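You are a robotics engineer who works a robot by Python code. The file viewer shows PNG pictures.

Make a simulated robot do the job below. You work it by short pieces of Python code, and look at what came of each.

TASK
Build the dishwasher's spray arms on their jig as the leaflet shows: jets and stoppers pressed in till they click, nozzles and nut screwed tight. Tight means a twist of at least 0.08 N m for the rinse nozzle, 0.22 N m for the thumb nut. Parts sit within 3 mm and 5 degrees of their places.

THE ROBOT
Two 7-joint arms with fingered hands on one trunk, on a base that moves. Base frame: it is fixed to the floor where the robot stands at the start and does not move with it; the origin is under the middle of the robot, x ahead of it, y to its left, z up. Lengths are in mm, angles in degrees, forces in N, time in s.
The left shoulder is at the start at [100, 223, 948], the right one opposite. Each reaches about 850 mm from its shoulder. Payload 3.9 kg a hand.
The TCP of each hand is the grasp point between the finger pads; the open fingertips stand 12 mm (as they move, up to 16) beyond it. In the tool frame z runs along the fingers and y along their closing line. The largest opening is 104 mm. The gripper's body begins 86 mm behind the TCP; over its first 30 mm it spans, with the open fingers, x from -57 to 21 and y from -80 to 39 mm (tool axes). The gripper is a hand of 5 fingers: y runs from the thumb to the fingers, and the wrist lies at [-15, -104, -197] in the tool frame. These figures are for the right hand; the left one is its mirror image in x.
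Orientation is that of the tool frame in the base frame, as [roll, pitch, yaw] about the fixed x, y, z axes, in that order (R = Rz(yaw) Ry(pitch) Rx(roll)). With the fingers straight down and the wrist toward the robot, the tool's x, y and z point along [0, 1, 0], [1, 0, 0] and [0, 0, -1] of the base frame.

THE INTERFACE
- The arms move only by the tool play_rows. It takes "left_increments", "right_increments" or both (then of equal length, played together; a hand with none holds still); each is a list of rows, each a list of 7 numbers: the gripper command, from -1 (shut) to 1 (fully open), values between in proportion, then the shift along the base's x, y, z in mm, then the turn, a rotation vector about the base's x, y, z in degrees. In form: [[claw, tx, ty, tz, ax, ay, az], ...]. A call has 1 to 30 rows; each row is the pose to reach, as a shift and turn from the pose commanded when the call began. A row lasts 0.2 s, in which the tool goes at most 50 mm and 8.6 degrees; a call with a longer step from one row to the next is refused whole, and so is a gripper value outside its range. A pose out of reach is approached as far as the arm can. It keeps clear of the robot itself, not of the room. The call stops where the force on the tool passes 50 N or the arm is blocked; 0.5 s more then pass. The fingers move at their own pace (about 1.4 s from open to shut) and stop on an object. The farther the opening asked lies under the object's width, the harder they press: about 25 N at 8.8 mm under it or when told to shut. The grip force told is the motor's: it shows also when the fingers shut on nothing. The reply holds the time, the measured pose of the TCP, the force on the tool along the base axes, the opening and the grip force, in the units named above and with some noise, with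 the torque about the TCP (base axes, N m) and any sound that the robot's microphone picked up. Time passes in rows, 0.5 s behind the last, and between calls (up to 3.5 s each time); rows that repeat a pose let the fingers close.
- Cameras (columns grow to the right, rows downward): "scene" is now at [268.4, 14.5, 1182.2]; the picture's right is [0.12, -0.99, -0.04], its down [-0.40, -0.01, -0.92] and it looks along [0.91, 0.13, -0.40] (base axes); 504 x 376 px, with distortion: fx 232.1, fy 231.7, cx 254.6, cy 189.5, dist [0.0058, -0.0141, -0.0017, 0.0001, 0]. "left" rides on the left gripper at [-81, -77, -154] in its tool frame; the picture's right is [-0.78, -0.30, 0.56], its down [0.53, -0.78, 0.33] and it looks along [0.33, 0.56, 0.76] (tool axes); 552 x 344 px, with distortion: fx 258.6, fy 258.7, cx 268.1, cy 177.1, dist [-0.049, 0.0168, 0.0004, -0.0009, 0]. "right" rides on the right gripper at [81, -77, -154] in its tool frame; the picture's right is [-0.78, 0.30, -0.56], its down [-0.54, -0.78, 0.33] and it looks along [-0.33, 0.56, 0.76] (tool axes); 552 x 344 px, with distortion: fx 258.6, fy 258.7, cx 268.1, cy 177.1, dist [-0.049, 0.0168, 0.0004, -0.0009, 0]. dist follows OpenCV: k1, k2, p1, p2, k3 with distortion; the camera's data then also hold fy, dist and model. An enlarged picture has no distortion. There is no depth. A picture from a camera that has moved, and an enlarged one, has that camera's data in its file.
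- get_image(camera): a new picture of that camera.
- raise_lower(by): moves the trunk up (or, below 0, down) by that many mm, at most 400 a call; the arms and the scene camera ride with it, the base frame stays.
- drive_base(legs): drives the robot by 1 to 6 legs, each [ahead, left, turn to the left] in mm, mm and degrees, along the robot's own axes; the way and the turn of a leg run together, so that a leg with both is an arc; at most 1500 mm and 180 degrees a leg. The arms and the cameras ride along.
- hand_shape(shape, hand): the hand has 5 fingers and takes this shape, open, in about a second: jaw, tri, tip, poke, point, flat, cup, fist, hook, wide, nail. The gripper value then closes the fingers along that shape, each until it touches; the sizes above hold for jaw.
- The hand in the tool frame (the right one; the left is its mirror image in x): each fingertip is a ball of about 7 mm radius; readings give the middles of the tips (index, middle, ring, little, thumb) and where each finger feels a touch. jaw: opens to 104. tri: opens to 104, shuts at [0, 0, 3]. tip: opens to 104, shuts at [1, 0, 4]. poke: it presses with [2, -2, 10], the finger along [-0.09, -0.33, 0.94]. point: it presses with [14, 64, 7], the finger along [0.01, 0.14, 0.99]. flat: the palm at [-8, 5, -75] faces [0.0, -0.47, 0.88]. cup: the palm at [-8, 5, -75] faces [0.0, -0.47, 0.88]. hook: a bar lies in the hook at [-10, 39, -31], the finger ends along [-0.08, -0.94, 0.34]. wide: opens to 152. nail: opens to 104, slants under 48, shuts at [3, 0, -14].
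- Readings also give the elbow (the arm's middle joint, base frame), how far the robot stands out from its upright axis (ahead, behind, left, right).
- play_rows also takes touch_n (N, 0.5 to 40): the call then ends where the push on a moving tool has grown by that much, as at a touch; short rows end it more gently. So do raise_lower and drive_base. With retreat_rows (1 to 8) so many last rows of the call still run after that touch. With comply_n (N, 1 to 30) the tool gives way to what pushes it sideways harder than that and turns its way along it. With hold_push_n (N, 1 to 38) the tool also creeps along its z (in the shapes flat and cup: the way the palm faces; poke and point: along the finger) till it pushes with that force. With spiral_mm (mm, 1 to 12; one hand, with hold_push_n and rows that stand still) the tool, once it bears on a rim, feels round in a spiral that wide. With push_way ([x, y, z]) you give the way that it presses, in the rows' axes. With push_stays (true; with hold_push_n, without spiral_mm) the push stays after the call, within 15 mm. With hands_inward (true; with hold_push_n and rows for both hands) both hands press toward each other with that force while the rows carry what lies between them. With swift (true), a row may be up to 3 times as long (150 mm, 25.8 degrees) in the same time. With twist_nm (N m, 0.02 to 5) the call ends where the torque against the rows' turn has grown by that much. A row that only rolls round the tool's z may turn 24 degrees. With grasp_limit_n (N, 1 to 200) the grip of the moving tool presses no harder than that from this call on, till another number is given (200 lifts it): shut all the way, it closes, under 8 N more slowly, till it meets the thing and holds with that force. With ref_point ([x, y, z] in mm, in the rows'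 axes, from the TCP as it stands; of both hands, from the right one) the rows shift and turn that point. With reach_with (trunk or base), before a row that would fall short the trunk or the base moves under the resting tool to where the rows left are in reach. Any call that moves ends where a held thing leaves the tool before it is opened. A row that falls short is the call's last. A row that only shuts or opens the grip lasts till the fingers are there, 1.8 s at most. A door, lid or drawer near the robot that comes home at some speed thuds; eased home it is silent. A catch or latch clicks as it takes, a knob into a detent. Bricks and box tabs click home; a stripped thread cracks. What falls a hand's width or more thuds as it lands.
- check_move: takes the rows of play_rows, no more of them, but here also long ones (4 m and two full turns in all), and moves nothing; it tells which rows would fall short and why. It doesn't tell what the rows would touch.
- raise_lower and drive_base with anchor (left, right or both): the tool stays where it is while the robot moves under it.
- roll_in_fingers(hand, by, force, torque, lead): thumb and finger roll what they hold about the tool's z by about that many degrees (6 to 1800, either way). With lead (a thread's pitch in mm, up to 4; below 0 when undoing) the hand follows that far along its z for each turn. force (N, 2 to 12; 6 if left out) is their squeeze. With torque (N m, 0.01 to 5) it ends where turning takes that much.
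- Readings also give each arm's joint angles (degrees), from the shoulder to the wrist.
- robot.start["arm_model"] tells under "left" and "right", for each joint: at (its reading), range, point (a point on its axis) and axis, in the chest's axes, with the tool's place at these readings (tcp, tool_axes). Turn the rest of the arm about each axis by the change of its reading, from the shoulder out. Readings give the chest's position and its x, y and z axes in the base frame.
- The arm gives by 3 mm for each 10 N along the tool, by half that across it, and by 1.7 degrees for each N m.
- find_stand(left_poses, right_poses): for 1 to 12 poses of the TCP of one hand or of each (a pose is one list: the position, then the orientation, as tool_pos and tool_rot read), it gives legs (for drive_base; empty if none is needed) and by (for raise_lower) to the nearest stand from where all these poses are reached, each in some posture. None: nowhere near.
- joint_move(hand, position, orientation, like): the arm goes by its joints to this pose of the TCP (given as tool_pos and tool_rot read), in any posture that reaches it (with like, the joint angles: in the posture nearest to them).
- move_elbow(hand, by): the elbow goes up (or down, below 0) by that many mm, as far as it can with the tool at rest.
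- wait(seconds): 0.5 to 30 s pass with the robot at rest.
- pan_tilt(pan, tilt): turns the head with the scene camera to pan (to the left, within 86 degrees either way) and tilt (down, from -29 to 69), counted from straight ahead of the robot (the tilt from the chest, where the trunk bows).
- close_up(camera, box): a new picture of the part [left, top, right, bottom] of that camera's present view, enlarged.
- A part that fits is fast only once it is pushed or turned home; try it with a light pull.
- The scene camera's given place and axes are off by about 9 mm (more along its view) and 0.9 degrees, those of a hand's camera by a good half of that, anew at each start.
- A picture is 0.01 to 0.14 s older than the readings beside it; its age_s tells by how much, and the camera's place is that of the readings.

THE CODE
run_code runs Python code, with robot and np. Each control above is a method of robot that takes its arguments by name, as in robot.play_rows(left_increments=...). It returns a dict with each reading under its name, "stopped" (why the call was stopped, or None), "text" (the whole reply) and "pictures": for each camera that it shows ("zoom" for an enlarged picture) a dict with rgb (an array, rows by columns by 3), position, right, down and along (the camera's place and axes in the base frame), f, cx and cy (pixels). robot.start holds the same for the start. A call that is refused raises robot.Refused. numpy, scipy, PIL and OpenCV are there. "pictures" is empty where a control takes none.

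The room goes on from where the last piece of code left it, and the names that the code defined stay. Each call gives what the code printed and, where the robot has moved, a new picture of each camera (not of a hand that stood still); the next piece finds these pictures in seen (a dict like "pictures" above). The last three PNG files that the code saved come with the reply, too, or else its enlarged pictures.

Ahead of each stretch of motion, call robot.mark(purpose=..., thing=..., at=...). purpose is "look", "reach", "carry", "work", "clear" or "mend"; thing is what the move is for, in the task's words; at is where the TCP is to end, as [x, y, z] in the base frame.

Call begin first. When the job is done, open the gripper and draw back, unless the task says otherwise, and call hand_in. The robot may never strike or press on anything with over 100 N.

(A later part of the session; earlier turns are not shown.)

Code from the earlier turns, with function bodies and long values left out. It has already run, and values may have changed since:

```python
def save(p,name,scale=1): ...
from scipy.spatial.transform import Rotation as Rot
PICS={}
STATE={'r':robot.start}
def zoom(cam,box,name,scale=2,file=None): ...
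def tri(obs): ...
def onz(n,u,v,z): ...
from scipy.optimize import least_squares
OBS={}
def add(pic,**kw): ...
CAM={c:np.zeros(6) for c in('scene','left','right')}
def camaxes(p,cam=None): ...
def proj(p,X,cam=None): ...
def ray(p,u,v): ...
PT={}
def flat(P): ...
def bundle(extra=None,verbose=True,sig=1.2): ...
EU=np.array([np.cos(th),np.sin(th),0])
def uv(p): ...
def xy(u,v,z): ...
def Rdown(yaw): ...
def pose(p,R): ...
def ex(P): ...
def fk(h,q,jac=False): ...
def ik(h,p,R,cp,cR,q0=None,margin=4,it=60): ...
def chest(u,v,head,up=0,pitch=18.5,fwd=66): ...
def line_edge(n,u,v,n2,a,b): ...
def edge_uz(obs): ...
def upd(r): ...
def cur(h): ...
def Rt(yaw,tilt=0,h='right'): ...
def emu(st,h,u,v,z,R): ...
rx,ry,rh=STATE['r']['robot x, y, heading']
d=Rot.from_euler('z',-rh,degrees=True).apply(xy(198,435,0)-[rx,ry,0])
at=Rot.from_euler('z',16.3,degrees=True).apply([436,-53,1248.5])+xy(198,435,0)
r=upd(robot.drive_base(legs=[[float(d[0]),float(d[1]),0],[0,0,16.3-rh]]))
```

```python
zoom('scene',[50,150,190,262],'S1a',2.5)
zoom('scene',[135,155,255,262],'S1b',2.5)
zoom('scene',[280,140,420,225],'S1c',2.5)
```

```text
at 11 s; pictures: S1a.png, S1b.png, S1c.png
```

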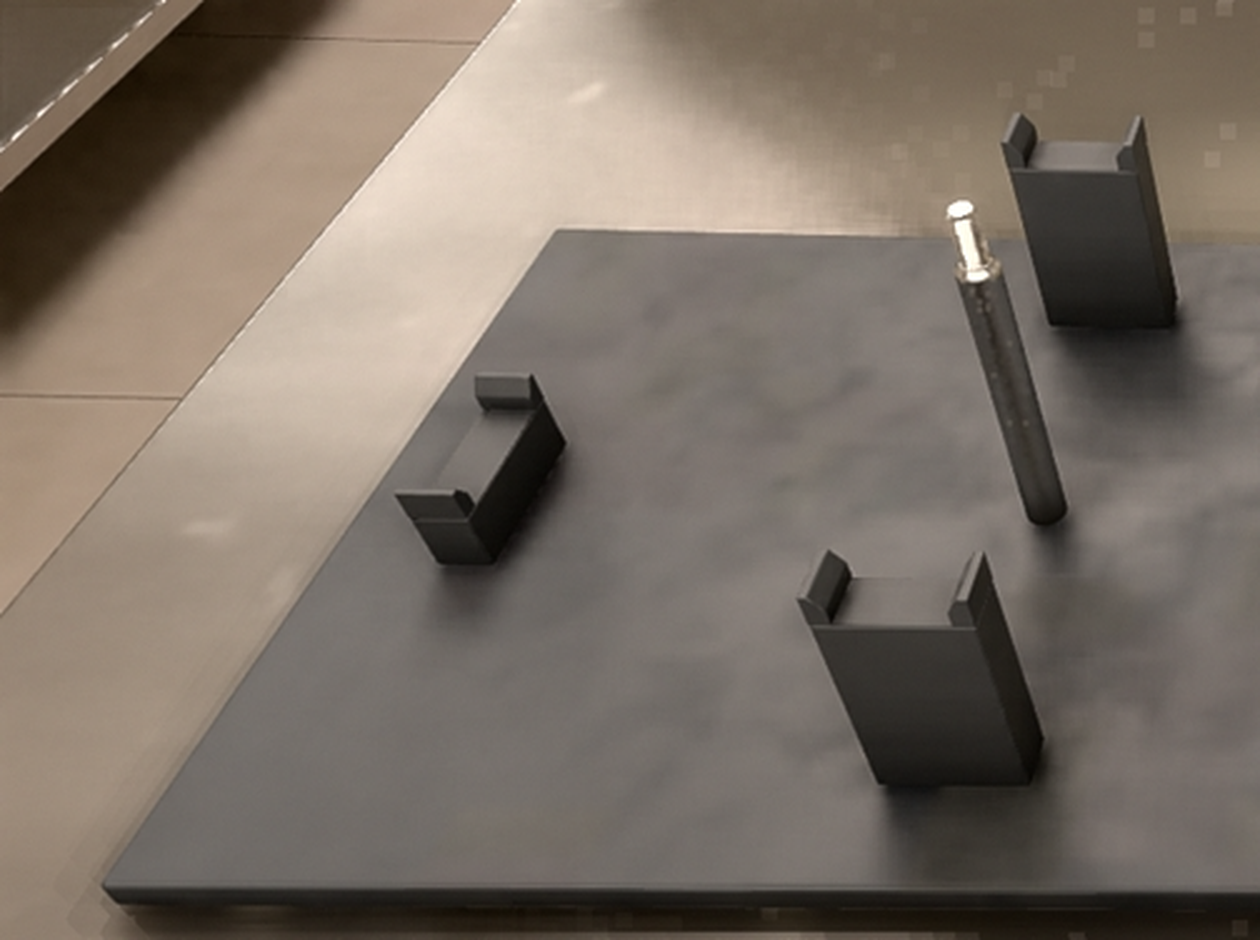

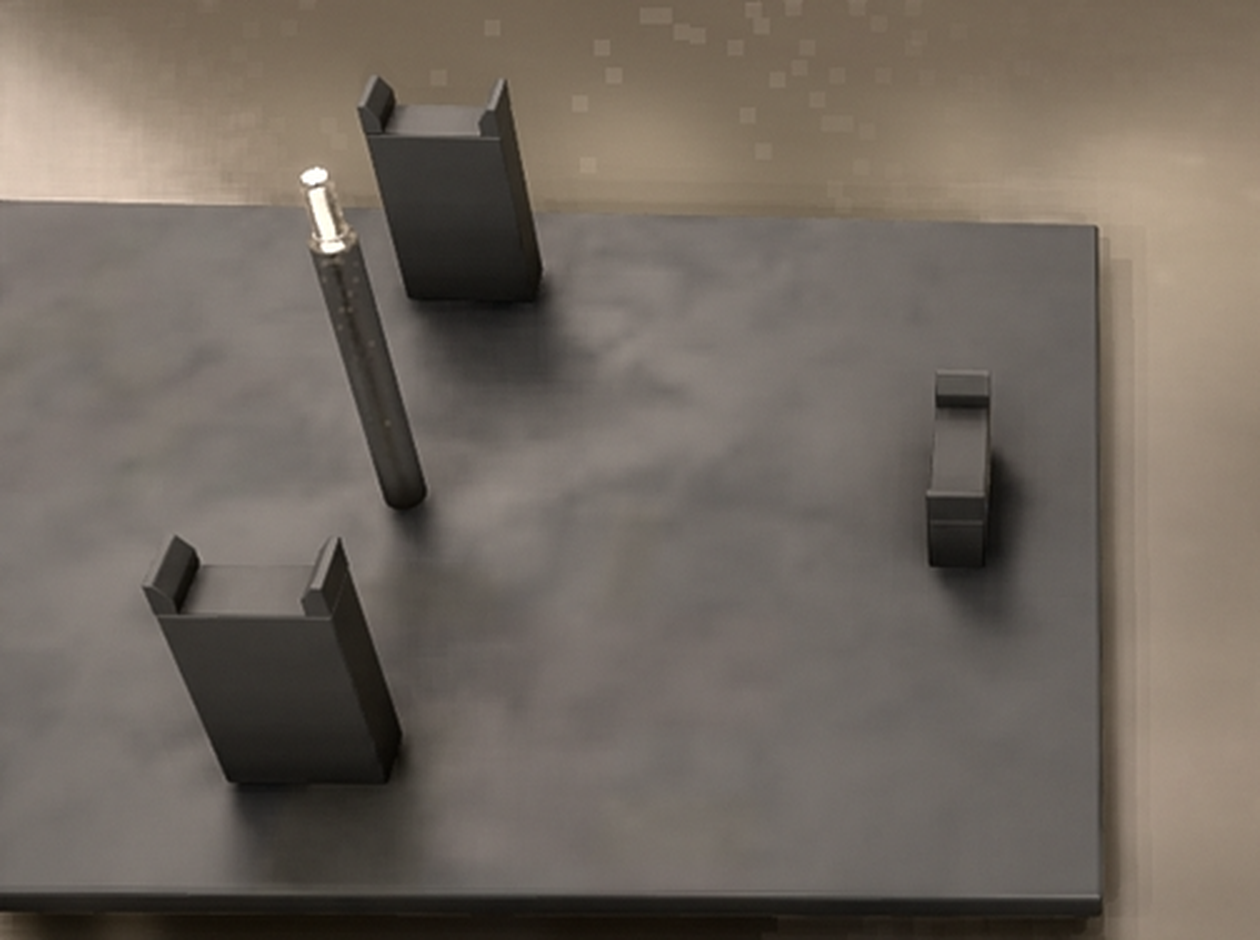

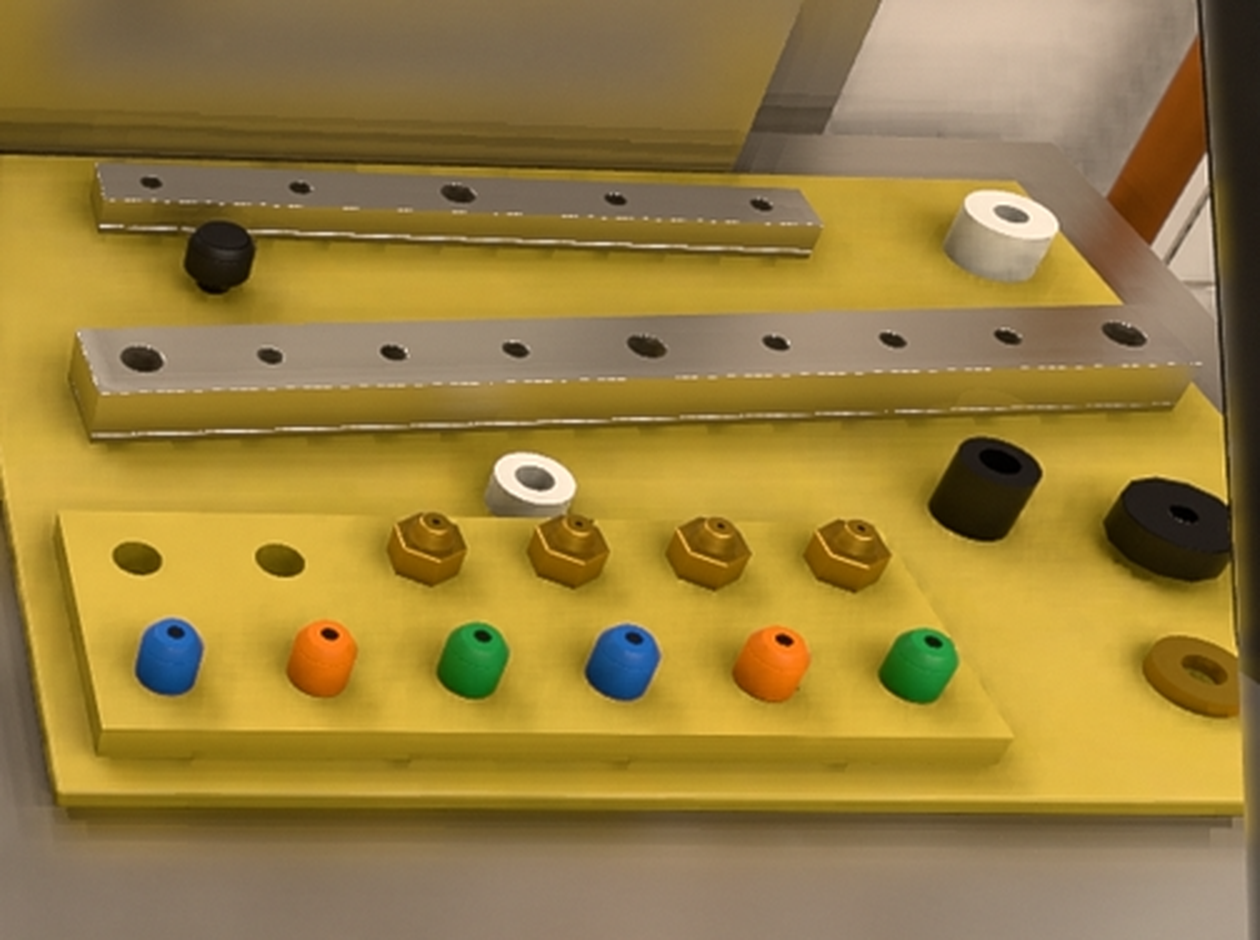

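```python
add('R1a',tip=(839,485),t1b=(843,408),t1d=(905,498),t2a=(381,692),t2b=(455,804),c2a=(362,130),c2b=(343,171),c2c=(371,210),c2d=(499,80),c2e=(527,121),t2t=(497,613),t2u=(579,738),t1t=(975,321),t1a=(1039,419),base=(687,572))
add('R1b',j1=(818,745),h1=(869.5,605),h2=(945,722),w2=(1124,541),w3=(1195,637.5),w4=(1266,734),w5=(1341.5,836),n1=(1060.5,849),r2=(1297,392),bk1=(699,737),c1a=(385,338),c1c=(538,268),pl1=(143,779))
add('L1a',t1b=(1025,160),t2a=(1139,656),t2b=(1343,627),c2a=(517,512),c2b=(533,560),c2c=(581,549),c2d=(512,397),c2e=(563,384),t2t=(1182,440),pl3=(445,846),pl4=(430,264))
add('S1a',tip=(960,207),t1b=(1051,324),t1d=(1171,326),t2a=(879,783),t2b=(1029,783),c2a=(395,493),c2b=(439,563),c2c=(491,563),c2d=(475,374),c2e=(532,374),t2t=(828,549),t2u=(983,551),t1t=(1018,113),t1a=(1142,116),pl3=(104,884),pl4=(557,230))
add('S1b',tip=(314,175),c1a=(927,493),c1c=(990,371),pl1=(1100,894),pl2=(1097,226))
add('S1c',j1=(175.5,632.5),j2=(329.5,634),j3=(482.5,636),j4=(634.5,638),j5=(785,639.5),j6=(933,641.5),n1=(436,521),n2=(579,523.5),n3=(720.5,525.5),n4=(862,527),h1=(137,558),h2=(280,560),w1=(142,358.5),w2=(270,355.5),w3=(394,352.5),w4=(516,349),w5=(647,346),w6=(776,342.5),w7=(893,339.5),w8=(1008.5,336.5),w9=(1124.5,334),r1=(151,182.5),r2=(300.5,187.5),r3=(458.5,193),r4=(616,198.5),r5=(761.5,204),lb=(1011,213),ub=(534,478),sp=(1000,461),nut=(1183,514),wa=(1205,668),s1=(221,236),bk1=(101,729),bk2=(1013,738))
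OBS.pop('base')
VIEW={};EP=np.zeros(4)
def vid(p):return (p['cam'],)+tuple(np.round(p['position'],1))
for n,p in PICS.items():p['ep']=0 if n[1]=='0' else 1
def camaxes(p,cam=None,view=None,ep=None):
    c=(cam or CAM)[p['cam']]+(VIEW if view is None else view).get(vid(p),0)
    if '_R' not in p:
        U,_,Vt=np.linalg.svd(np.array([p['right'],p['down'],p['along']],float).T);p['_R']=U@Vt
    R=p['_R'];o=np.array(p['position'],float)+R@c[:3];R=R@Rot.from_rotvec(np.radians(c[3:])).as_matrix()
    if p.get('ep',1)==0:
        e=EP if ep is None else ep;Z=Rot.from_euler('z',e[3],degrees=True).as_matrix();o=Z@o+e[:3];R=Z@R
    return o,R
from scipy.sparse import lil_matrix
def bundle(extra=None,show=(),sig=1.2,vs=(0.4,0.06)):
    names=[k for k,v in OBS.items() if len({vid(PICS[o[0]]) for o in v})>1]
    pn=sorted({o[0] for k in names for o in OBS[k]});views=sorted({vid(PICS[n]) for n in pn});nv=len(views)
    per={n:[(i,u,v) for i,k in enumerate(names) for m,u,v in OBS[k] if m==n] for n in pn}
    per={n:(np.array([a[0] for a in l]),np.array([a[1:] for a in l],float)) for n,l in per.items()}
    x0=np.concatenate([CAM['scene'],CAM['left'],CAM['right'],EP]+[VIEW.get(w,np.zeros(6)) for w in views]+[tri(OBS[k])[0] for k in names]);o0=22+6*nv
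    pri=np.r_[4,4,7,[.55]*3,2.5,2.5,4,[.3]*3,2.5,2.5,4,[.3]*3,5,5,1,.5,np.tile([vs[0]]*3+[vs[1]]*3,nv)]
    def f(x):
        cam={'scene':x[:6],'left':x[6:12],'right':x[12:18]};X=x[o0:].reshape(-1,3);vw={w:x[22+6*i:28+6*i] for i,w in enumerate(views)}
        res=[x[:o0]/pri]
        for n,(idx,t) in per.items():
            p=PICS[n];o,R=camaxes(p,cam,vw,x[18:22]);q=(X[idx]-o)@R;s=p['scale']
            res.append((((p['f']*q[:,:2]/q[:,2:]+[p['cx'],p['cy']]+0.5)*s-0.5-t)/sig).ravel())
        if extra: res.append(extra(dict(zip(names,X))))
        return np.concatenate(res)
    s=least_squares(f,x0,x_scale='jac')
    x=s.x;CAM['scene'],CAM['left'],CAM['right']=x[:6],x[6:12],x[12:18];EP[:]=x[18:22]
    for i,w in enumerate(views):VIEW[w]=x[22+6*i:28+6*i]
    for k,X in zip(names,x[o0:].reshape(-1,3)):
        PT[k]=X;e=[np.linalg.norm(proj(n,X)-[u,v]) for n,u,v in OBS[k]]
        if k in show or show=='all':print(k,uv(X),np.round(e,1))
        elif max(e)>4:print('!!',k,[(o[0],round(a,1)) for o,a in zip(OBS[k],e)])
    try:sd=np.sqrt(np.diag(np.linalg.inv(s.jac.T@s.jac)));print('sd right',sd[12:18])
    except Exception:pass
    print(CAM,EP,round(s.cost,1));return s
_=bundle(ex,show='all')
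for w,v in VIEW.items():print(w,v)
```

```text
j1 [741.02 294.88 919.86] [0.2 0.3 0.6 1.4 0.2 0.8]
j2 [741.02 250.07 919.85] [0.3 0.6 0.4 0.1]
j3 [741.04 205.21 919.85] [0.5 0.7 0.5 0.3 0.1]
j4 [741.07 160.41 919.91] [1.  0.3 0.3 0.6 0.5]
j5 [741.03 115.56 919.91] [0.1 0.3 0.6 0.5 0.6]
j6 [741.28  70.77 919.88] [0.6 0.6 0.8 0.1]
n1 [790.88 205.31 919.73] [0.5 0.1 0.3 0.3 0.4]
n2 [791.04 160.47 919.69] [0.9 0.6 0.9 0.2 0.4]
n3 [791.04 115.59 919.74] [0.1 0.5 0.6 0.6 0.3]
h1 [790.82 295.   902.69] [0.2 0.7 0.3 0.1 0.2]
h2 [790.76 250.21 902.77] [0.8 0.6 0.5 0.2 0.4]
w1 [880.   280.4  912.63] [0.6 0.3 0.3 0.4]
w2 [883.14 235.7  912.65] [0.6 0.5 0.4 0.6 0.3]
w3 [886.43 192.09 912.66] [0.5 0.6 0.4 0.3 0.6]
r1 [1000.38  255.9   906.56] [0.5 0.4 0.1 0.7]
ub [832.58 156.22 902.63] [0.8 0.5 0.6 0.5 0.9]
bk1 [719.26 316.46 902.64] [0.9 0.5 0.3 1.  1.8]
wc1 [861.64 297.67 912.13] [1.3 0.9 0.4]
wc2 [896.64 300.77 912.09] [1.4 1.1 0.8]
n4 [791.22  70.61 919.82] [0.8 0.3 0.6 0.6]
w4 [889.66 148.22 912.65] [0.1 0.3 0.2 0.2]
w5 [893.43 100.65 912.55] [0.7 0.8 0.5 1.  0.6]
w6 [896.68  52.97 912.64] [0.2 0.2 0.1 0.4]
r2 [999.03 198.17 906.56] [0.1 0.2 0.2 0.5]
r3 [997.92 136.27 906.55] [0.3 0.2 0.3]
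s1 [956.63 238.18 912.19] [0.8 1.3 1.3]
w7 [900.16   9.08 912.64] [0.2 0.1 0.1]
w8 [903.44 -34.63 912.67] [0.3 0.  0.3]
r5 [995.56  16.87 906.58] [0.4 0.2 0.4]
lb [987.68 -77.98 910.41] [0.7 0.3 0.4]
sp [831.39   4.35 914.86] [0.1 0.5 0.7]
wa [754.23 -31.31 896.97] [0.4 0.6 1. ]
s2 [728.79 -94.23 914.35] [0.8 0.4]
bk2 [719.7  48.9 902.5] [0.8 1.  1. ]
w9 [906.84 -79.43 912.65] [0.3 0.3]
r4 [997.14  74.22 906.51] [0.1 0.1]
nut [813.72 -51.59 908.46] [0.3 0.5]
tip [ 723.75  623.53 1008.74] [1.8 0.4 0.6 1.9 1.7 1.7]
c1a [698.29 473.4  922.52] [1.4 0.9 0.5 3.5 2. ]
c1c [747.04 457.35 922.86] [1.2 1.  1.2 1.1 0.9]
pl1 [594.29 426.6  892.12] [4.2 1.3 1.3 1.8 1.4]
pl2 [850.16 424.3  892.42] [0.7 0.4 1.6 0.8]
t1a [822.86 603.58 967.87] [0.5 0.5 0.5]
t1b [807.23 642.4  893.27] [0.8 0.8 0.3 0.6 1.1]
fl2 [462.35 510.77   0.31] [0.8 0.9]
dr1 [267.48 459.08   0.15] [1.  1.5]
dr2 [387.16 457.75   1.26] [0.5 0.5]
dr3 [385.82 338.51   1.25] [0.5 0.4]
dr4 [266.48 339.73   0.67] [1.  0.8]
t1d [809.21 603.09 891.68] [1.2 1.1]
t2a [625.54 643.42 894.04] [0.4 0.5 0.5]
t2b [625.59 604.84 893.51] [1.  1.5 1. ]
c2a [701.   790.16 922.26] [0.6 0.9 0.9]
c2b [700.73 789.67 893.09] [0.1 0.5 0.5]
c2c [700.68 774.68 893.67] [1.7 0.8 1.6]
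c2d [748.01 789.31 923.28] [0.1 0.7 0.6]
c2e [748.7  773.68 922.46] [0.6 1.2 0.6]
t2t [642.39 643.19 966.52] [3.1 1.3 2.2]
t2u [641.03 604.8  968.39] [0.7 0.7]
t1t [823.4  642.14 967.2 ] [0.8 0.7]
pl3 [596.33 822.05 891.99] [1.6 1. ]
pl4 [852.74 820.45 892.13] [0.1 0.1]
sd right [1.74 1.13 1.67 0.13 0.1  0.12]
{'scene': array([ 7.1 , -1.33, -2.85,  0.38,  0.66,  0.15]), 'left': array([ 2.38, -2.58,  6.67, -0.06,  0.27,  0.03]), 'right': array([-0.37, -4.68,  1.55, -0.33, -0.86,  0.01])} [ 1.15  2.21  0.65 -0.09] 75.5
('left', np.float64(319.9), np.float64(167.3), np.float64(1335.9)) [ 0.22  0.04 -0.03 -0.03  0.05  0.02]
('left', np.float64(537.5), np.float64(638.8), np.float64(1335.0)) [-0.16 -0.1   0.09  0.02 -0.04 -0.02]
('right', np.float64(356.8), np.float64(26.1), np.float64(1403.6)) [-0.14 -0.09  0.11  0.02 -0.02  0.03]
('right', np.float64(614.1), np.float64(516.2), np.float64(1403.4)) [ 0.13 -0.03 -0.1  -0.04 -0.01 -0.03]
('scene', np.float64(268.4), np.float64(14.5), np.float64(1182.2)) [-0.07 -0.33 -0.11 -0.01 -0.02  0.02]
('scene', np.float64(407.1), np.float64(376.4), np.float64(1329.5)) [ 0.14  0.32  0.1   0.02  0.03 -0.02]
at 11 s; pictures: none, as the robot has not moved
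```

```python
def width(n,a,b,X):
    o,d1=ray(n,*a);_,d2=ray(n,*b);return np.linalg.norm(np.cross(d1,d2))*np.linalg.norm(X-o)
def circ(n,pts,z):
    P=np.array([onz(n,*q,z)[:2] for q in pts]);A=np.c_[2*P,np.ones(len(P))];s=np.linalg.lstsq(A,(P**2).sum(1),rcond=None)[0]
    return uv([s[0],s[1],z]),2*np.sqrt(s[2]+s[0]**2+s[1]**2)
def dia(n,a,b,z):return np.linalg.norm(onz(n,*a,z)-onz(n,*b,z))
print('lb',dia('S0b',(700,152),(836,157),910.4),dia('S0b',(743,153),(795,155),910.4))
print('sp',dia('S0b',(427,349),(543,353),914.9),dia('S0b',(455,350),(514,352),914.9))
print('wa',dia('S0b',(598,606),(757,614),897),dia('S0b',(644,608),(711,612),897))
print('nut',dia('S0b',(660,432),(848,444),908.5),dia('S0b',(733,436),(775,439),908.5))
print('ub',dia('S0a',(923,413),(1045,415),902.6),dia('S0a',(954,413),(1013,415),902.6))
print('jet',dia('S0a',(606,560),(697,562),912),'noz',dia('S0a',(664,440),(770,442),913),'stop',dia('S0a',(709,182),(803,183),905),dia('S0a',(731,218),(781,218),897))
print('holes',dia('S0a',(479,241),(540,243),912.6),dia('S0a',(672,253),(710,254),912.6),dia('S0b',(62,220),(112,221),912.6),dia('S0a',(715,106),(746,106),906.5),dia('S0a',(1142,141),(1193,142),906.5),dia('S0a',(286,431),(355,431),902.7))
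print('spindle',width('S0d',(165,250),(213,238),PT['tip']-[0,0,50]),width('S0d',(124,98),(157,90),PT['tip']))
print('rinse w',uv(onz('R0a',951,108,906.5)),uv(onz('R0a',994,85,906.5)))
robot.mark(purpose='reach',thing='lower bush',at=[float(a) for a in PT['lb']-[0,0,5]])
r=upd(robot.hand_shape(shape='tip',hand='right'));print(r['text'])
```

```text
lb 35.258467149079145 13.468209723177926
sp 25.942671365542576 13.199304876051473
wa 30.88033087964462 12.948326244842272
nut 38.68930691795246 8.611126060354005
ub 26.293497975329913 12.71369270709661
jet 17.558516683507616 noz 21.9976782660478 stop 24.450556015888694 12.967154087964854
holes 15.091038701800548 9.139185511889119 13.10749150285494 8.588394979808726 13.211033961875776 15.287278426511117
spindle 11.162312218120046 7.445660581575369
rinse w [987.3  275.66 906.5 ] [1012.9   274.33  906.5 ]
time: 11.7
left_tool_pos: [589.2, 739.8, 1180.8]
left_tool_rot: [-179.8, 0.1, 106.9]
left_wrist_force: [-0.4, -0.6, -0.3]
left_ft_torque: [-0.01, -0.03, -0.02]
left_finger_gap: 103.7
left_gripper_force: 0.0
left_shape: jaw
left_fingertips: [[-5.9, 57.8, 3.4], [11.3, 58.9, 3.7], [27.1, 59.9, -1.0], [43.3, 57.0, -19.1], [0.2, -59.3, 2.6]]
left_joint angles: [143.1, 60.8, -93.6, 116.3, 97.7, -93.1, 55.6]
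left_elbow: [283.1, 909.5, 1250.8]
right_tool_pos: [710.7, 459.6, 1250.8]
right_tool_rot: [-179.8, 0.1, 106.9]
right_wrist_force: [-0.2, -0.6, 0.7]
right_ft_torque: [0.0, 0.0, 0.02]
right_finger_gap: 103.5
right_gripper_force: 0.1
right_shape: tip
right_fingertips: [[-0.5, 57.9, 3.4], [-9.0, -4.3, -45.9], [-24.9, -7.5, -53.2], [-37.7, -9.4, -56.5], [0.4, -59.3, 2.3]]
right_joint angles: [140.7, 24.8, -86.8, 92.4, 98.4, -96.6, 68.2]
right_elbow: [615.4, 128.8, 1342.1]
trunk travel left (down, up): [-238.0, 153.0]
robot x, y, heading: [280.5, 389.6, 17.0]
stands out: [500.0, 399.0, 568.0, 406.0]
chest position: [275.9, 387.6, 1122.5]
chest axes: [[0.9533, 0.2897, -0.0859], [-0.2909, 0.9568, -0.001], [0.0819, 0.0259, 0.9963]]
head pan, tilt: [-29.9, 38.0]
at 12 s; pictures: scene
```

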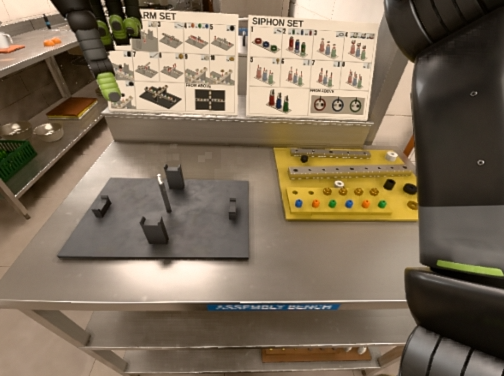

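```python
from scipy.spatial.transform import Slerp
G={'right':1.0,'left':1.0}
def gv(w):return float(np.clip(2*w/104-1,-1,1))
def mkrows(wps,h='right',vmax=44,acc=16,blend=45,g=None,gspan=(0.1,0.7),rmax=7.5,hold=0,start=None):
    p0,R0=start or cur(h);P=[p0]+[np.asarray(w[0],float) for w in wps];Rs=[R0]+[w[1] for w in wps]
    Q=np.array([np.r_[p,i] for i,p in enumerate(P)]);n=len(Q);pts=[Q[0]]
    def lin(a,b):return [a+(b-a)*t for t in np.linspace(0,1,40)[1:]]
    for i in range(1,n-1):
        l1=np.linalg.norm(P[i]-P[i-1]);l2=np.linalg.norm(P[i+1]-P[i]);bl=wps[i-1][2] if len(wps[i-1])>2 else blend
        a=Q[i]+(Q[i-1]-Q[i])*min(0.5 if i>1 else 0.9,bl/max(l1,1e-6));b=Q[i]+(Q[i+1]-Q[i])*min(0.5 if i<n-2 else 0.9,bl/max(l2,1e-6))
        pts+=lin(pts[-1],a);pts+=[(1-t)**2*a+2*t*(1-t)*Q[i]+t*t*b for t in np.linspace(0,1,30)[1:]]
    pts+=lin(pts[-1],Q[-1]);pts=np.array(pts)
    sl=Slerp(np.arange(n),Rot.concatenate(Rs));RR=sl(np.clip(pts[:,3],0,n-1))
    ds=np.maximum(np.linalg.norm(np.diff(pts[:,:3],axis=0),axis=1),np.degrees((RR[1:]*RR[:-1].inv()).magnitude())*vmax/rmax)+1e-9
    S=np.r_[0,np.cumsum(ds)];L=S[-1];N=1
    while True:
        v=np.array([min(vmax,acc*(k+1),acc*(N-k)) for k in range(N)],float)
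        if v.sum()>=L:break
        N+=1
    s=np.cumsum(v)/v.sum()*L;X=np.array([np.interp(s,S,pts[:,j]) for j in range(4)]).T;RR=sl(np.clip(X[:,3],0,n-1))
    g0=G[h];g1=g0 if g is None else g;rows=[]
    for k in range(N):
        t=np.clip(((k+1)/N-gspan[0])/(gspan[1]-gspan[0]),0,1)
        rows.append([float(g0+(g1-g0)*t),*map(float,X[k,:3]-p0),*map(float,(RR[k]*R0.inv()).as_rotvec(degrees=True))])
    return rows+[rows[-1]]*hold
def rep(r,h='right',full=False):
    p,R=cur(h);s=STATE['r']
    keys=[k for k in r if k not in robot.start and k not in('pictures',)]
    print(f"t={s['time']} uvz",uv(p),'rot',s[h+'_tool_rot'],'F',s[h+'_wrist_force'],'T',s[h+'_ft_torque'],'gap',s[h+'_finger_gap'],'gf',s[h+'_gripper_force'],'stop:',r.get('stopped'),{k:r[k] for k in keys})
    if full:print('  tips',s[h+'_fingertips'][0],s[h+'_fingertips'][4],'q',s[h+'_joint angles'],'elbow',uv(s[h+'_elbow']),'chest',s['chest position'])
def play(rows,h='right',full=False,**kw):
    r=upd(robot.play_rows(**{h+'_increments':rows},**kw));G[h]=rows[-1][0];rep(r,h,full);return r
def go(wps,h='right',check=True,kw=None,**k):
    rows=mkrows(wps,h,**k)
    if check:
        t=robot.check_move(**{h+'_increments':rows})['text']
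        if not t.startswith('every'):print(len(rows),t);raise RuntimeError('out of reach')
    return play(rows,h,True,**(kw or {}))
def mark(p,t,at):robot.mark(purpose=p,thing=t,at=[round(float(a),1) for a in at])
Z=np.array([0,0,1.])
def hz(name,X,half=46,cam='right',scale=2.5):
    p=robot.get_image(camera=cam)['pictures'][cam];p=dict(p);p['cam']=cam;c=proj(p,X);H,W=p['rgb'].shape[:2];hh=half*H/W
    c=np.clip(c,[half,hh],[W-half,H-hh])
    q=zoom(cam,[float(c[0]-half),float(c[1]-hh),float(c[0]+half),float(c[1]+hh)],name,scale);return q
R_lb=Rt(-55,28);tgt=PT['lb']+Z*45
mark('reach','lower bush',PT['lb']-Z*5)
rows=mkrows([(xy(900,60,1080),Rt(-35,20),120),(tgt,R_lb)],g=gv(52));print(len(rows),robot.check_move(right_increments=rows)['text'])
```

```text
21 every row is in reach
right fingertips at the last pose, as now bent (base frame): [[975.0, -330.0, 952.0], [923.0, -285.0, 991.0], [905.0, -290.0, 990.0], [894.0, -292.0, 987.0], [929.0, -223.0, 953.0]]
at 12 s; pictures: scene
```

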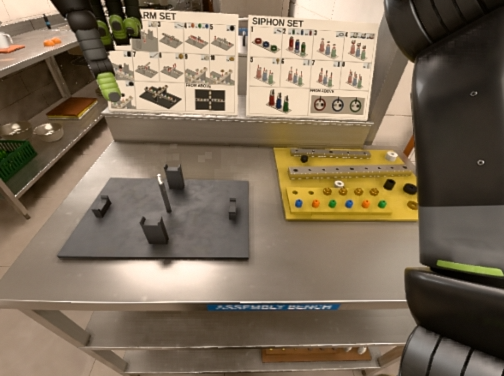

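```python
r=play(rows,full=True)
hz('R2a',PT['lb'],70);
zoom('right',[20,60,260,330],'R2b',2.5);
```

```text
t=17.1 uvz [987.55 -79.08 953.6 ] rot [179.9, -28.0, 23.5] F [-1.2, -0.5, 0.7] T [0.0, -0.01, -0.02] gap 52.5 gf 0.0 stop: None {"right joints allow a turn about the tool's z of": [30.0, -20.0]}
  tips [0.0, 33.3, 4.4] [0.2, -33.6, 3.3] q [116.0, 82.1, -116.9, 47.4, 79.8, -44.7, 64.8] elbow [ 540.6    3.6 1133.4] chest [277.1, 383.8, 1121.5]
at 17 s; pictures: scene, right, R2a.png, R2b.png
```

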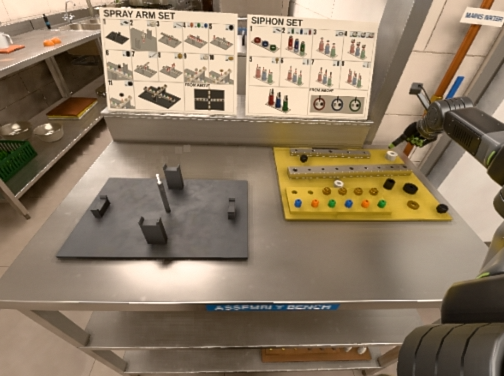

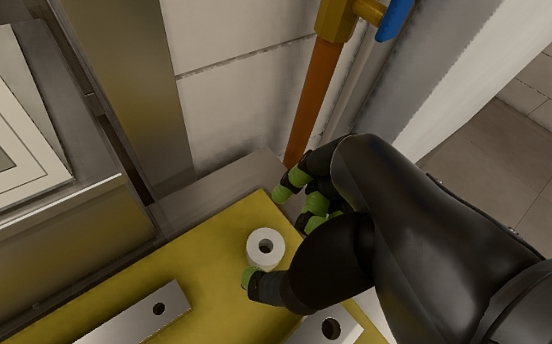

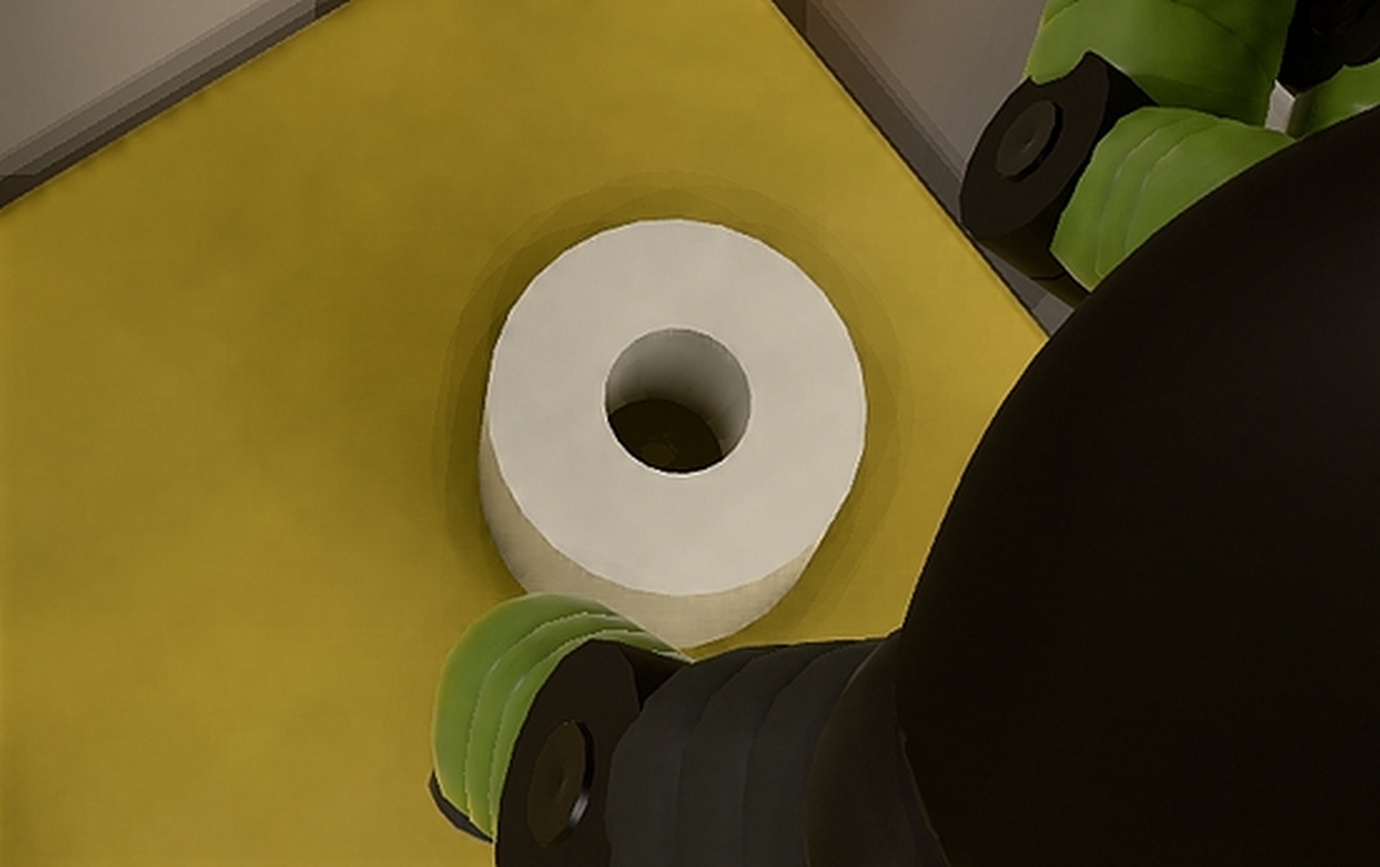

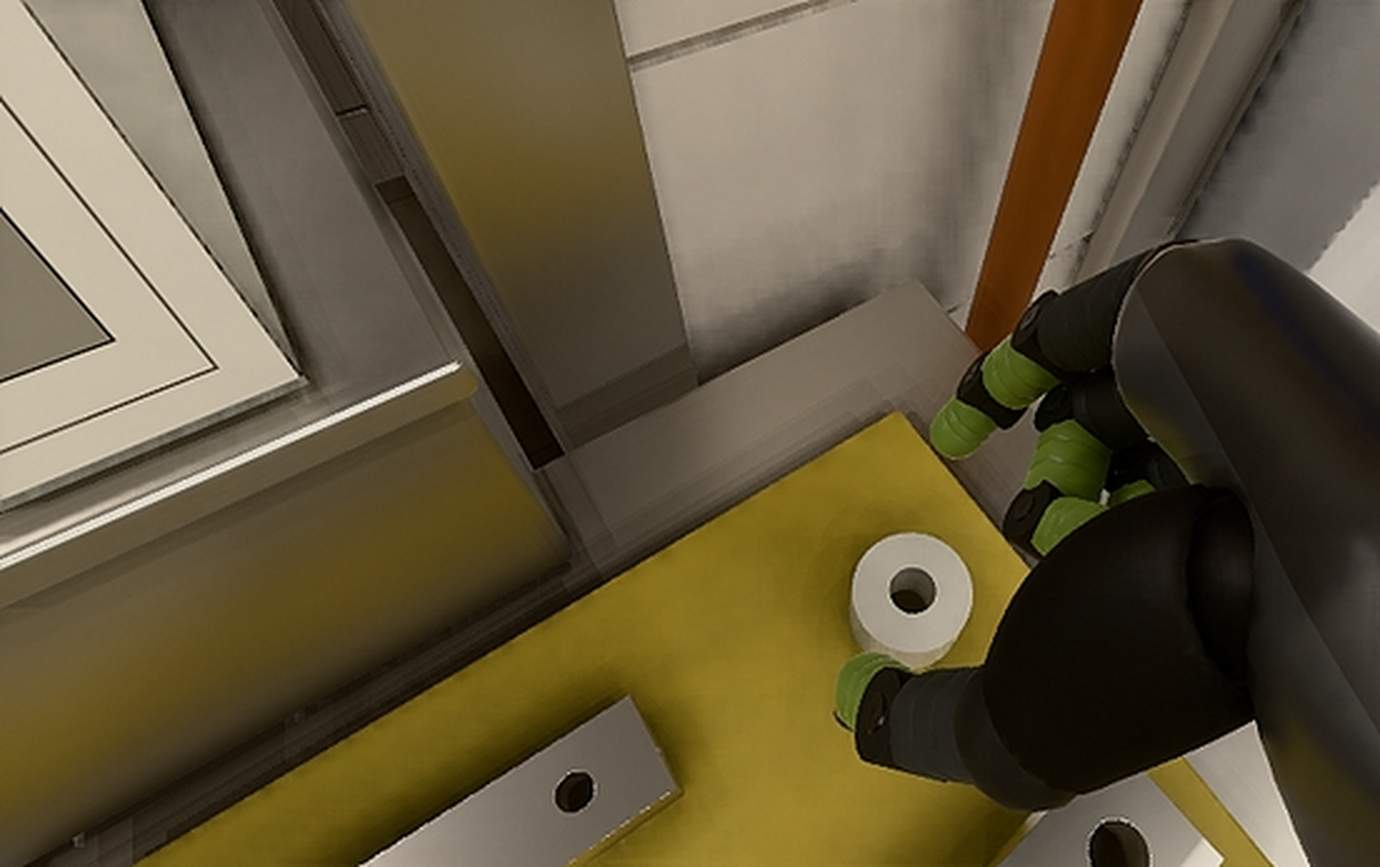

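```python
from scipy.ndimage import map_coordinates,gaussian_filter
def fitc(n,X,rad,span=1.5,sign=0,arc=None,N=72,it=3,nrm=None,draw=None):
    p=PICS[n];img=gaussian_filter(np.asarray(p['rgb'],float),(0.7,0.7,0));s=p['scale'];X=np.array(X,float)
    nrm=Z if nrm is None else np.array(nrm)/np.linalg.norm(nrm);e1=EU-(EU@nrm)*nrm;e1/=np.linalg.norm(e1);e2=np.cross(nrm,e1)
    a=np.radians(np.linspace(0,360,N,endpoint=False) if arc is None else np.linspace(*arc,N));D=np.cos(a)[:,None]*e1+np.sin(a)[:,None]*e2
    for k in range(it):
        rr=rad+np.linspace(-span,span,61);P=X+D[:,None,:]*rr[None,:,None];q=(proj(p,P)+0.5)/s-0.5
        V=np.stack([map_coordinates(img[...,c],[q[...,1],q[...,0]],order=1,mode='nearest') for c in range(3)],-1);g=np.gradient(V,axis=1)
        m=np.linalg.norm(g,axis=2) if sign==0 else sign*g.sum(2)
        m=gaussian_filter(m,(0,1.5));i=m.argmax(1);rb=rr[i];E=np.c_[np.cos(a),np.sin(a)]*rb[:,None];w=np.sqrt(np.clip(m.max(1)/np.median(m.max(1)),0.05,1))
        f=lambda x:w*(np.linalg.norm(E-x[:2],axis=1)-x[2]);sol=least_squares(f,[0,0,rad],loss='cauchy',f_scale=0.15)
        X=X+sol.x[0]*e1+sol.x[1]*e2;rad=sol.x[2];span=max(0.8,span*0.6)
    return X,rad,float(np.median(np.abs(sol.fun)))
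def meas(n,key,rad,X=None,**k):
    X0=PT[key] if X is None else X;X,r_,e=fitc(n,X0,rad,**k);print(n,key,'at',uv(X),'d',uv(X-X0)[:2],'dia',round(2*r_,2),'res',round(e,2))
    OBS[key]=[o for o in OBS.get(key,[]) if o[0]!=n]+[(n,*proj(n,X))];return X
print(fitc('R2a',onz('R2a',678,402,910.4),17.3))
meas('R2a','lb',6.6,X=onz('R2a',678,402,910.4));meas('R2b','r5',4.2,X=onz('R2b',574,792,906.6))
print(proj('R2a',PT['lb']),proj('R2b',PT['r5']))
zoom('right',[240,255,400,344],'R2c',2.5);meas('R2c','w9',7.4,span=3)
zoom('scene',[345,140,460,225],'S2a',2.5);
_=bundle(ex,show=('lb','r5','w9','tip','j1'))
```

```text
(array([ 953.74, -277.81,  910.4 ]), np.float64(16.900480920311352), 0.028487127969111826)
R2a lb at [990.25 -78.63 910.4 ] d [ 0.19 -0.11] dia 13.05 res 0.02
R2b r5 at [998.62  16.29 906.6 ] d [-0.02  0.02] dia 8.55 res 0.08
[689.21 427.12] [577.27 805.37]
R2c w9 at [909.84 -80.05 912.65] d [ 3.   -0.63] dia 14.88 res 0.03
j1 [742.5  293.96 919.81] [0.2 0.3 0.6 1.4 0.2 0.8]
r5 [998.02  15.46 906.57] [0.6 0.2 0.4 0.2]
lb [989.7  -79.54 910.61] [0.6 0.3 0.7 0.2]
w9 [909.15 -81.1  912.59] [0.3 0.4 0.1]
tip [ 724.97  623.26 1008.79] [1.9 0.4 0.6 1.9 1.7 1.7]
!! pl1 [('L0j', np.float64(4.3)), ('R0j', np.float64(1.3)), ('S0d', np.float64(1.2)), ('R1b', np.float64(1.9)), ('S1b', np.float64(1.3))]
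sd right [1.26 0.81 1.55 0.09 0.08 0.09]
{'scene': array([ 7.89, -1.79, -2.89,  0.41,  0.64,  0.12]), 'left': array([ 2.29, -2.99,  6.27, -0.04,  0.27, -0.02]), 'right': array([ 0.59, -4.77,  1.3 , -0.29, -0.84, -0.02])} [ 1.08  1.45  0.59 -0.1 ] 76.0
at 17 s; pictures: R2c.png, S2a.png
```

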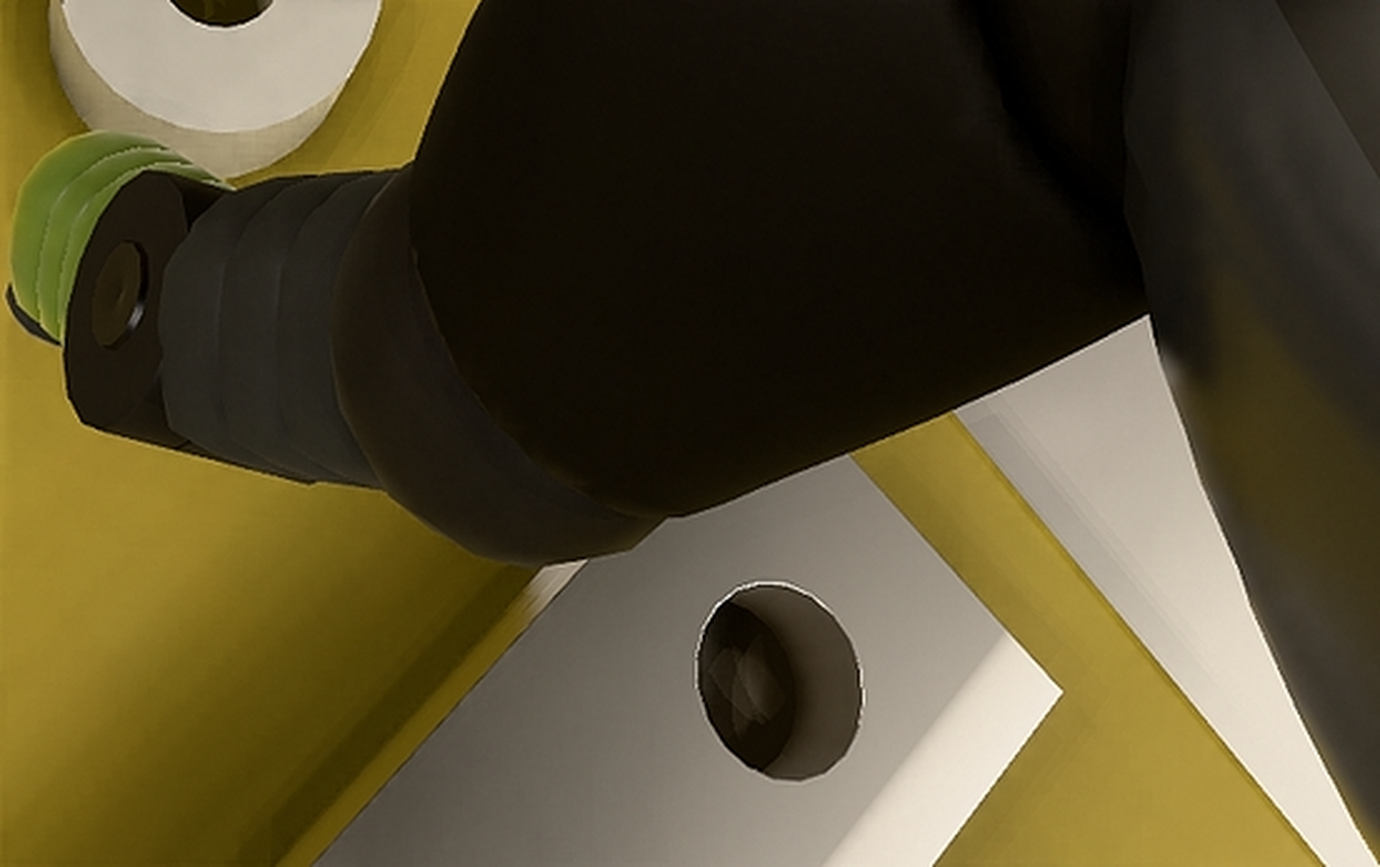

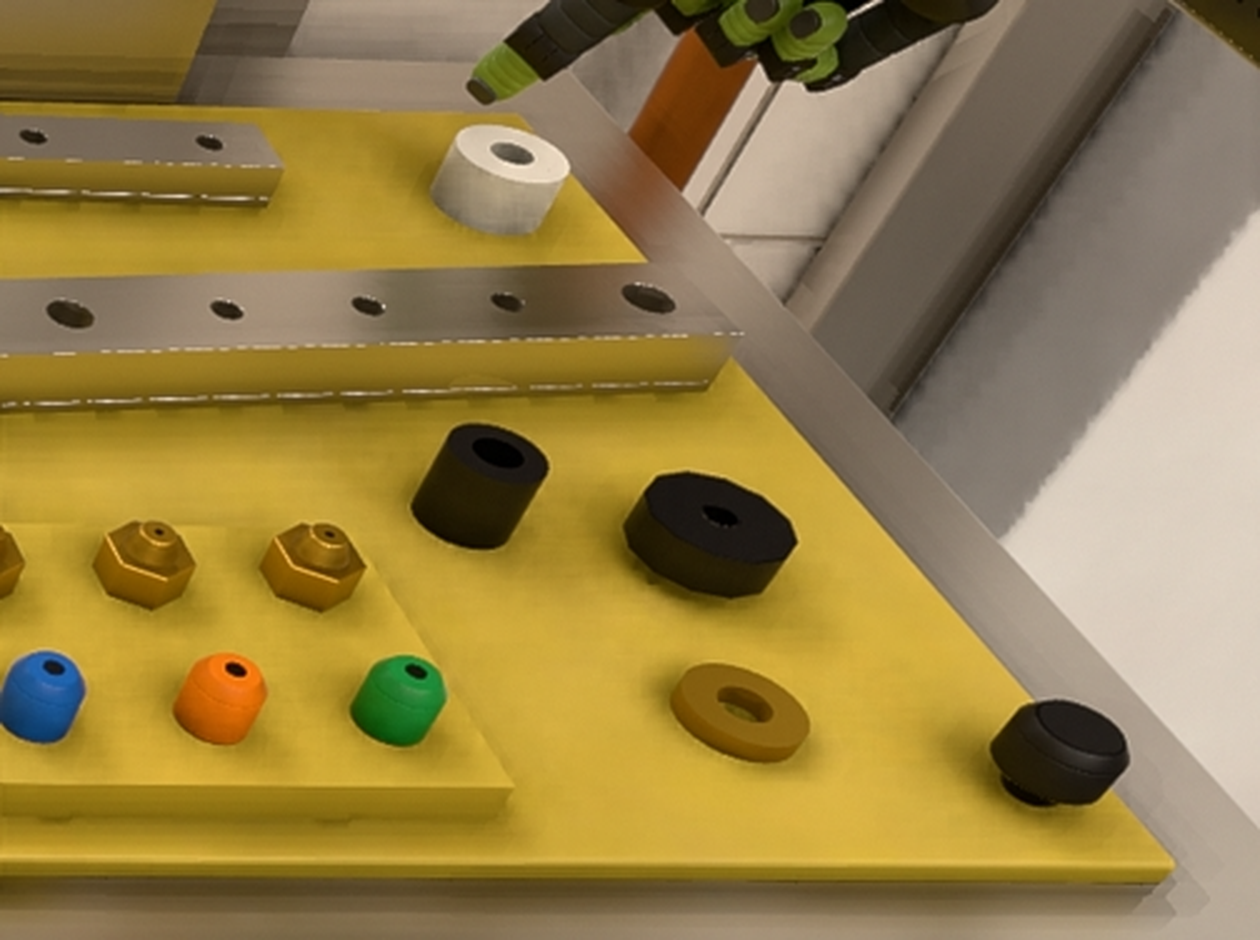

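```python
PIN=np.array([0,0,3.8])
def tcp_for(X,R,off=PIN):return np.asarray(X)-R.apply(off)
def tool2w(x,h='right'):p,R=cur(h);return p+R.apply(x)
def w2tool(X,h='right'):p,R=cur(h);return R.inv().apply(np.asarray(X)-p)
print([proj('R2b',tool2w(t)) for t in (STATE['r']['right_fingertips'][0],STATE['r']['right_fingertips'][4])])
def shut(lim,h='right',**kw):return play([[-1,0,0,0,0,0,0]],h,True,grasp_limit_n=lim,**kw)
X=PT['lb']*[1,1,0]+Z*902.5
mark('reach','lower bush',tcp_for(X,R_lb))
r=go([(tcp_for(X,R_lb),R_lb)],vmax=16,acc=6,hold=1)
hz('R3a',PT['lb'],70);print(uv(fitc('R3a',PT['lb'],6.5)[0]),w2tool(X))
```

```text
[array([964.3 , 428.38]), array([881.08, 682.9 ])]
t=18.5 uvz [988.24 -79.45 906.3 ] rot [-180.0, -28.0, 23.4] F [-0.4, 0.1, 0.1] T [0.02, -0.01, 0.03] gap 52.5 gf 0.0 stop: None {"right joints allow a turn about the tool's z of": [30.0, -20.0]}
  tips [0.0, 33.3, 4.4] [0.2, -33.6, 3.3] q [107.1, 81.0, -118.3, 45.7, 85.3, -36.9, 66.2] elbow [ 550.27    9.69 1123.7 ] chest [277.1, 383.8, 1121.5]
[988.4  -80.9  910.61] [-0.78  0.91  3.89]
at 19 s; pictures: scene, right, R3a.png
```

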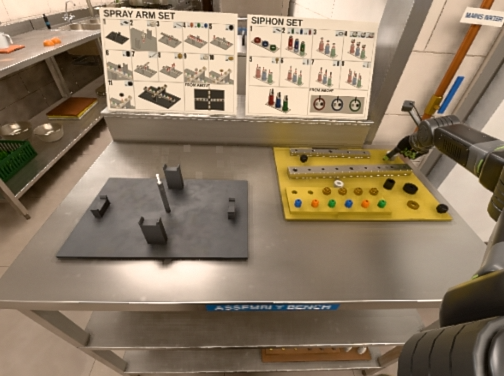

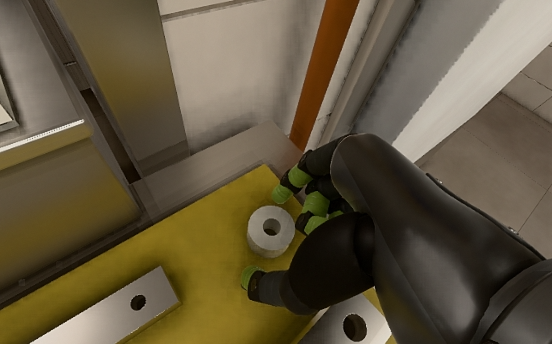

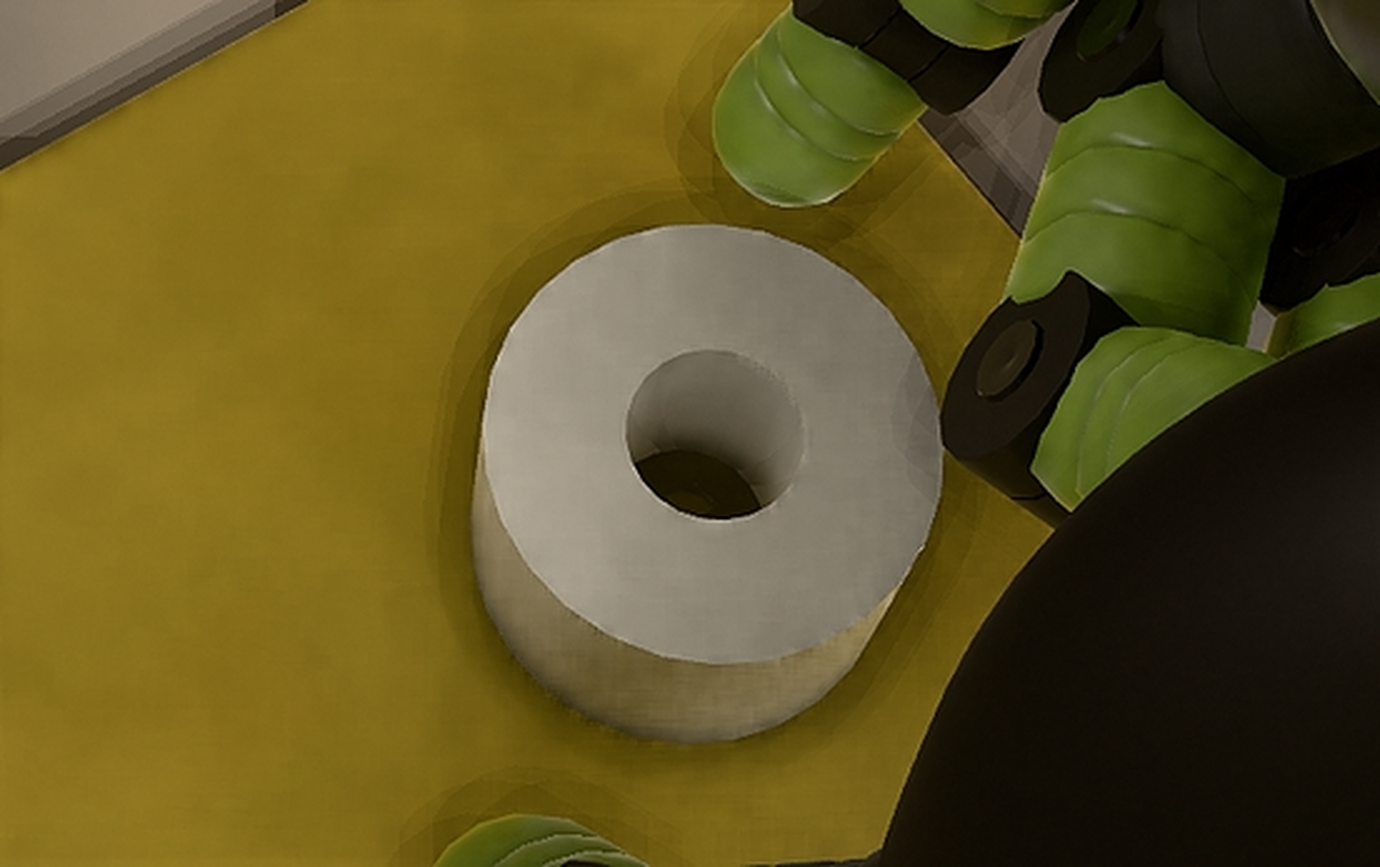

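```python
print(uv(fitc('R3a',onz('R3a',716,434,910.6),16.9)[0]),fitc('R3a',onz('R3a',716,434,910.6),16.9)[1:])
hz('R3b',PT['r5'],60);meas('R3b','r5',4.27,span=2.5)
hz('R3c',PT['w9'],60);meas('R3c','w9',7.44,span=2.5)
hz('S3a',PT['lb'],42,cam='scene');
```

```text
[988.4  -80.92 910.6 ] (np.float64(16.776442608463256), 0.02712935014533535)
R3b r5 at [996.61  13.03 906.57] d [-1.4  -2.43] dia 8.69 res 0.03
R3c w9 at [908.58 -82.36 912.59] d [-0.57 -1.26] dia 14.84 res 0.02
at 19 s; pictures: R3b.png, R3c.png, S3a.png
```

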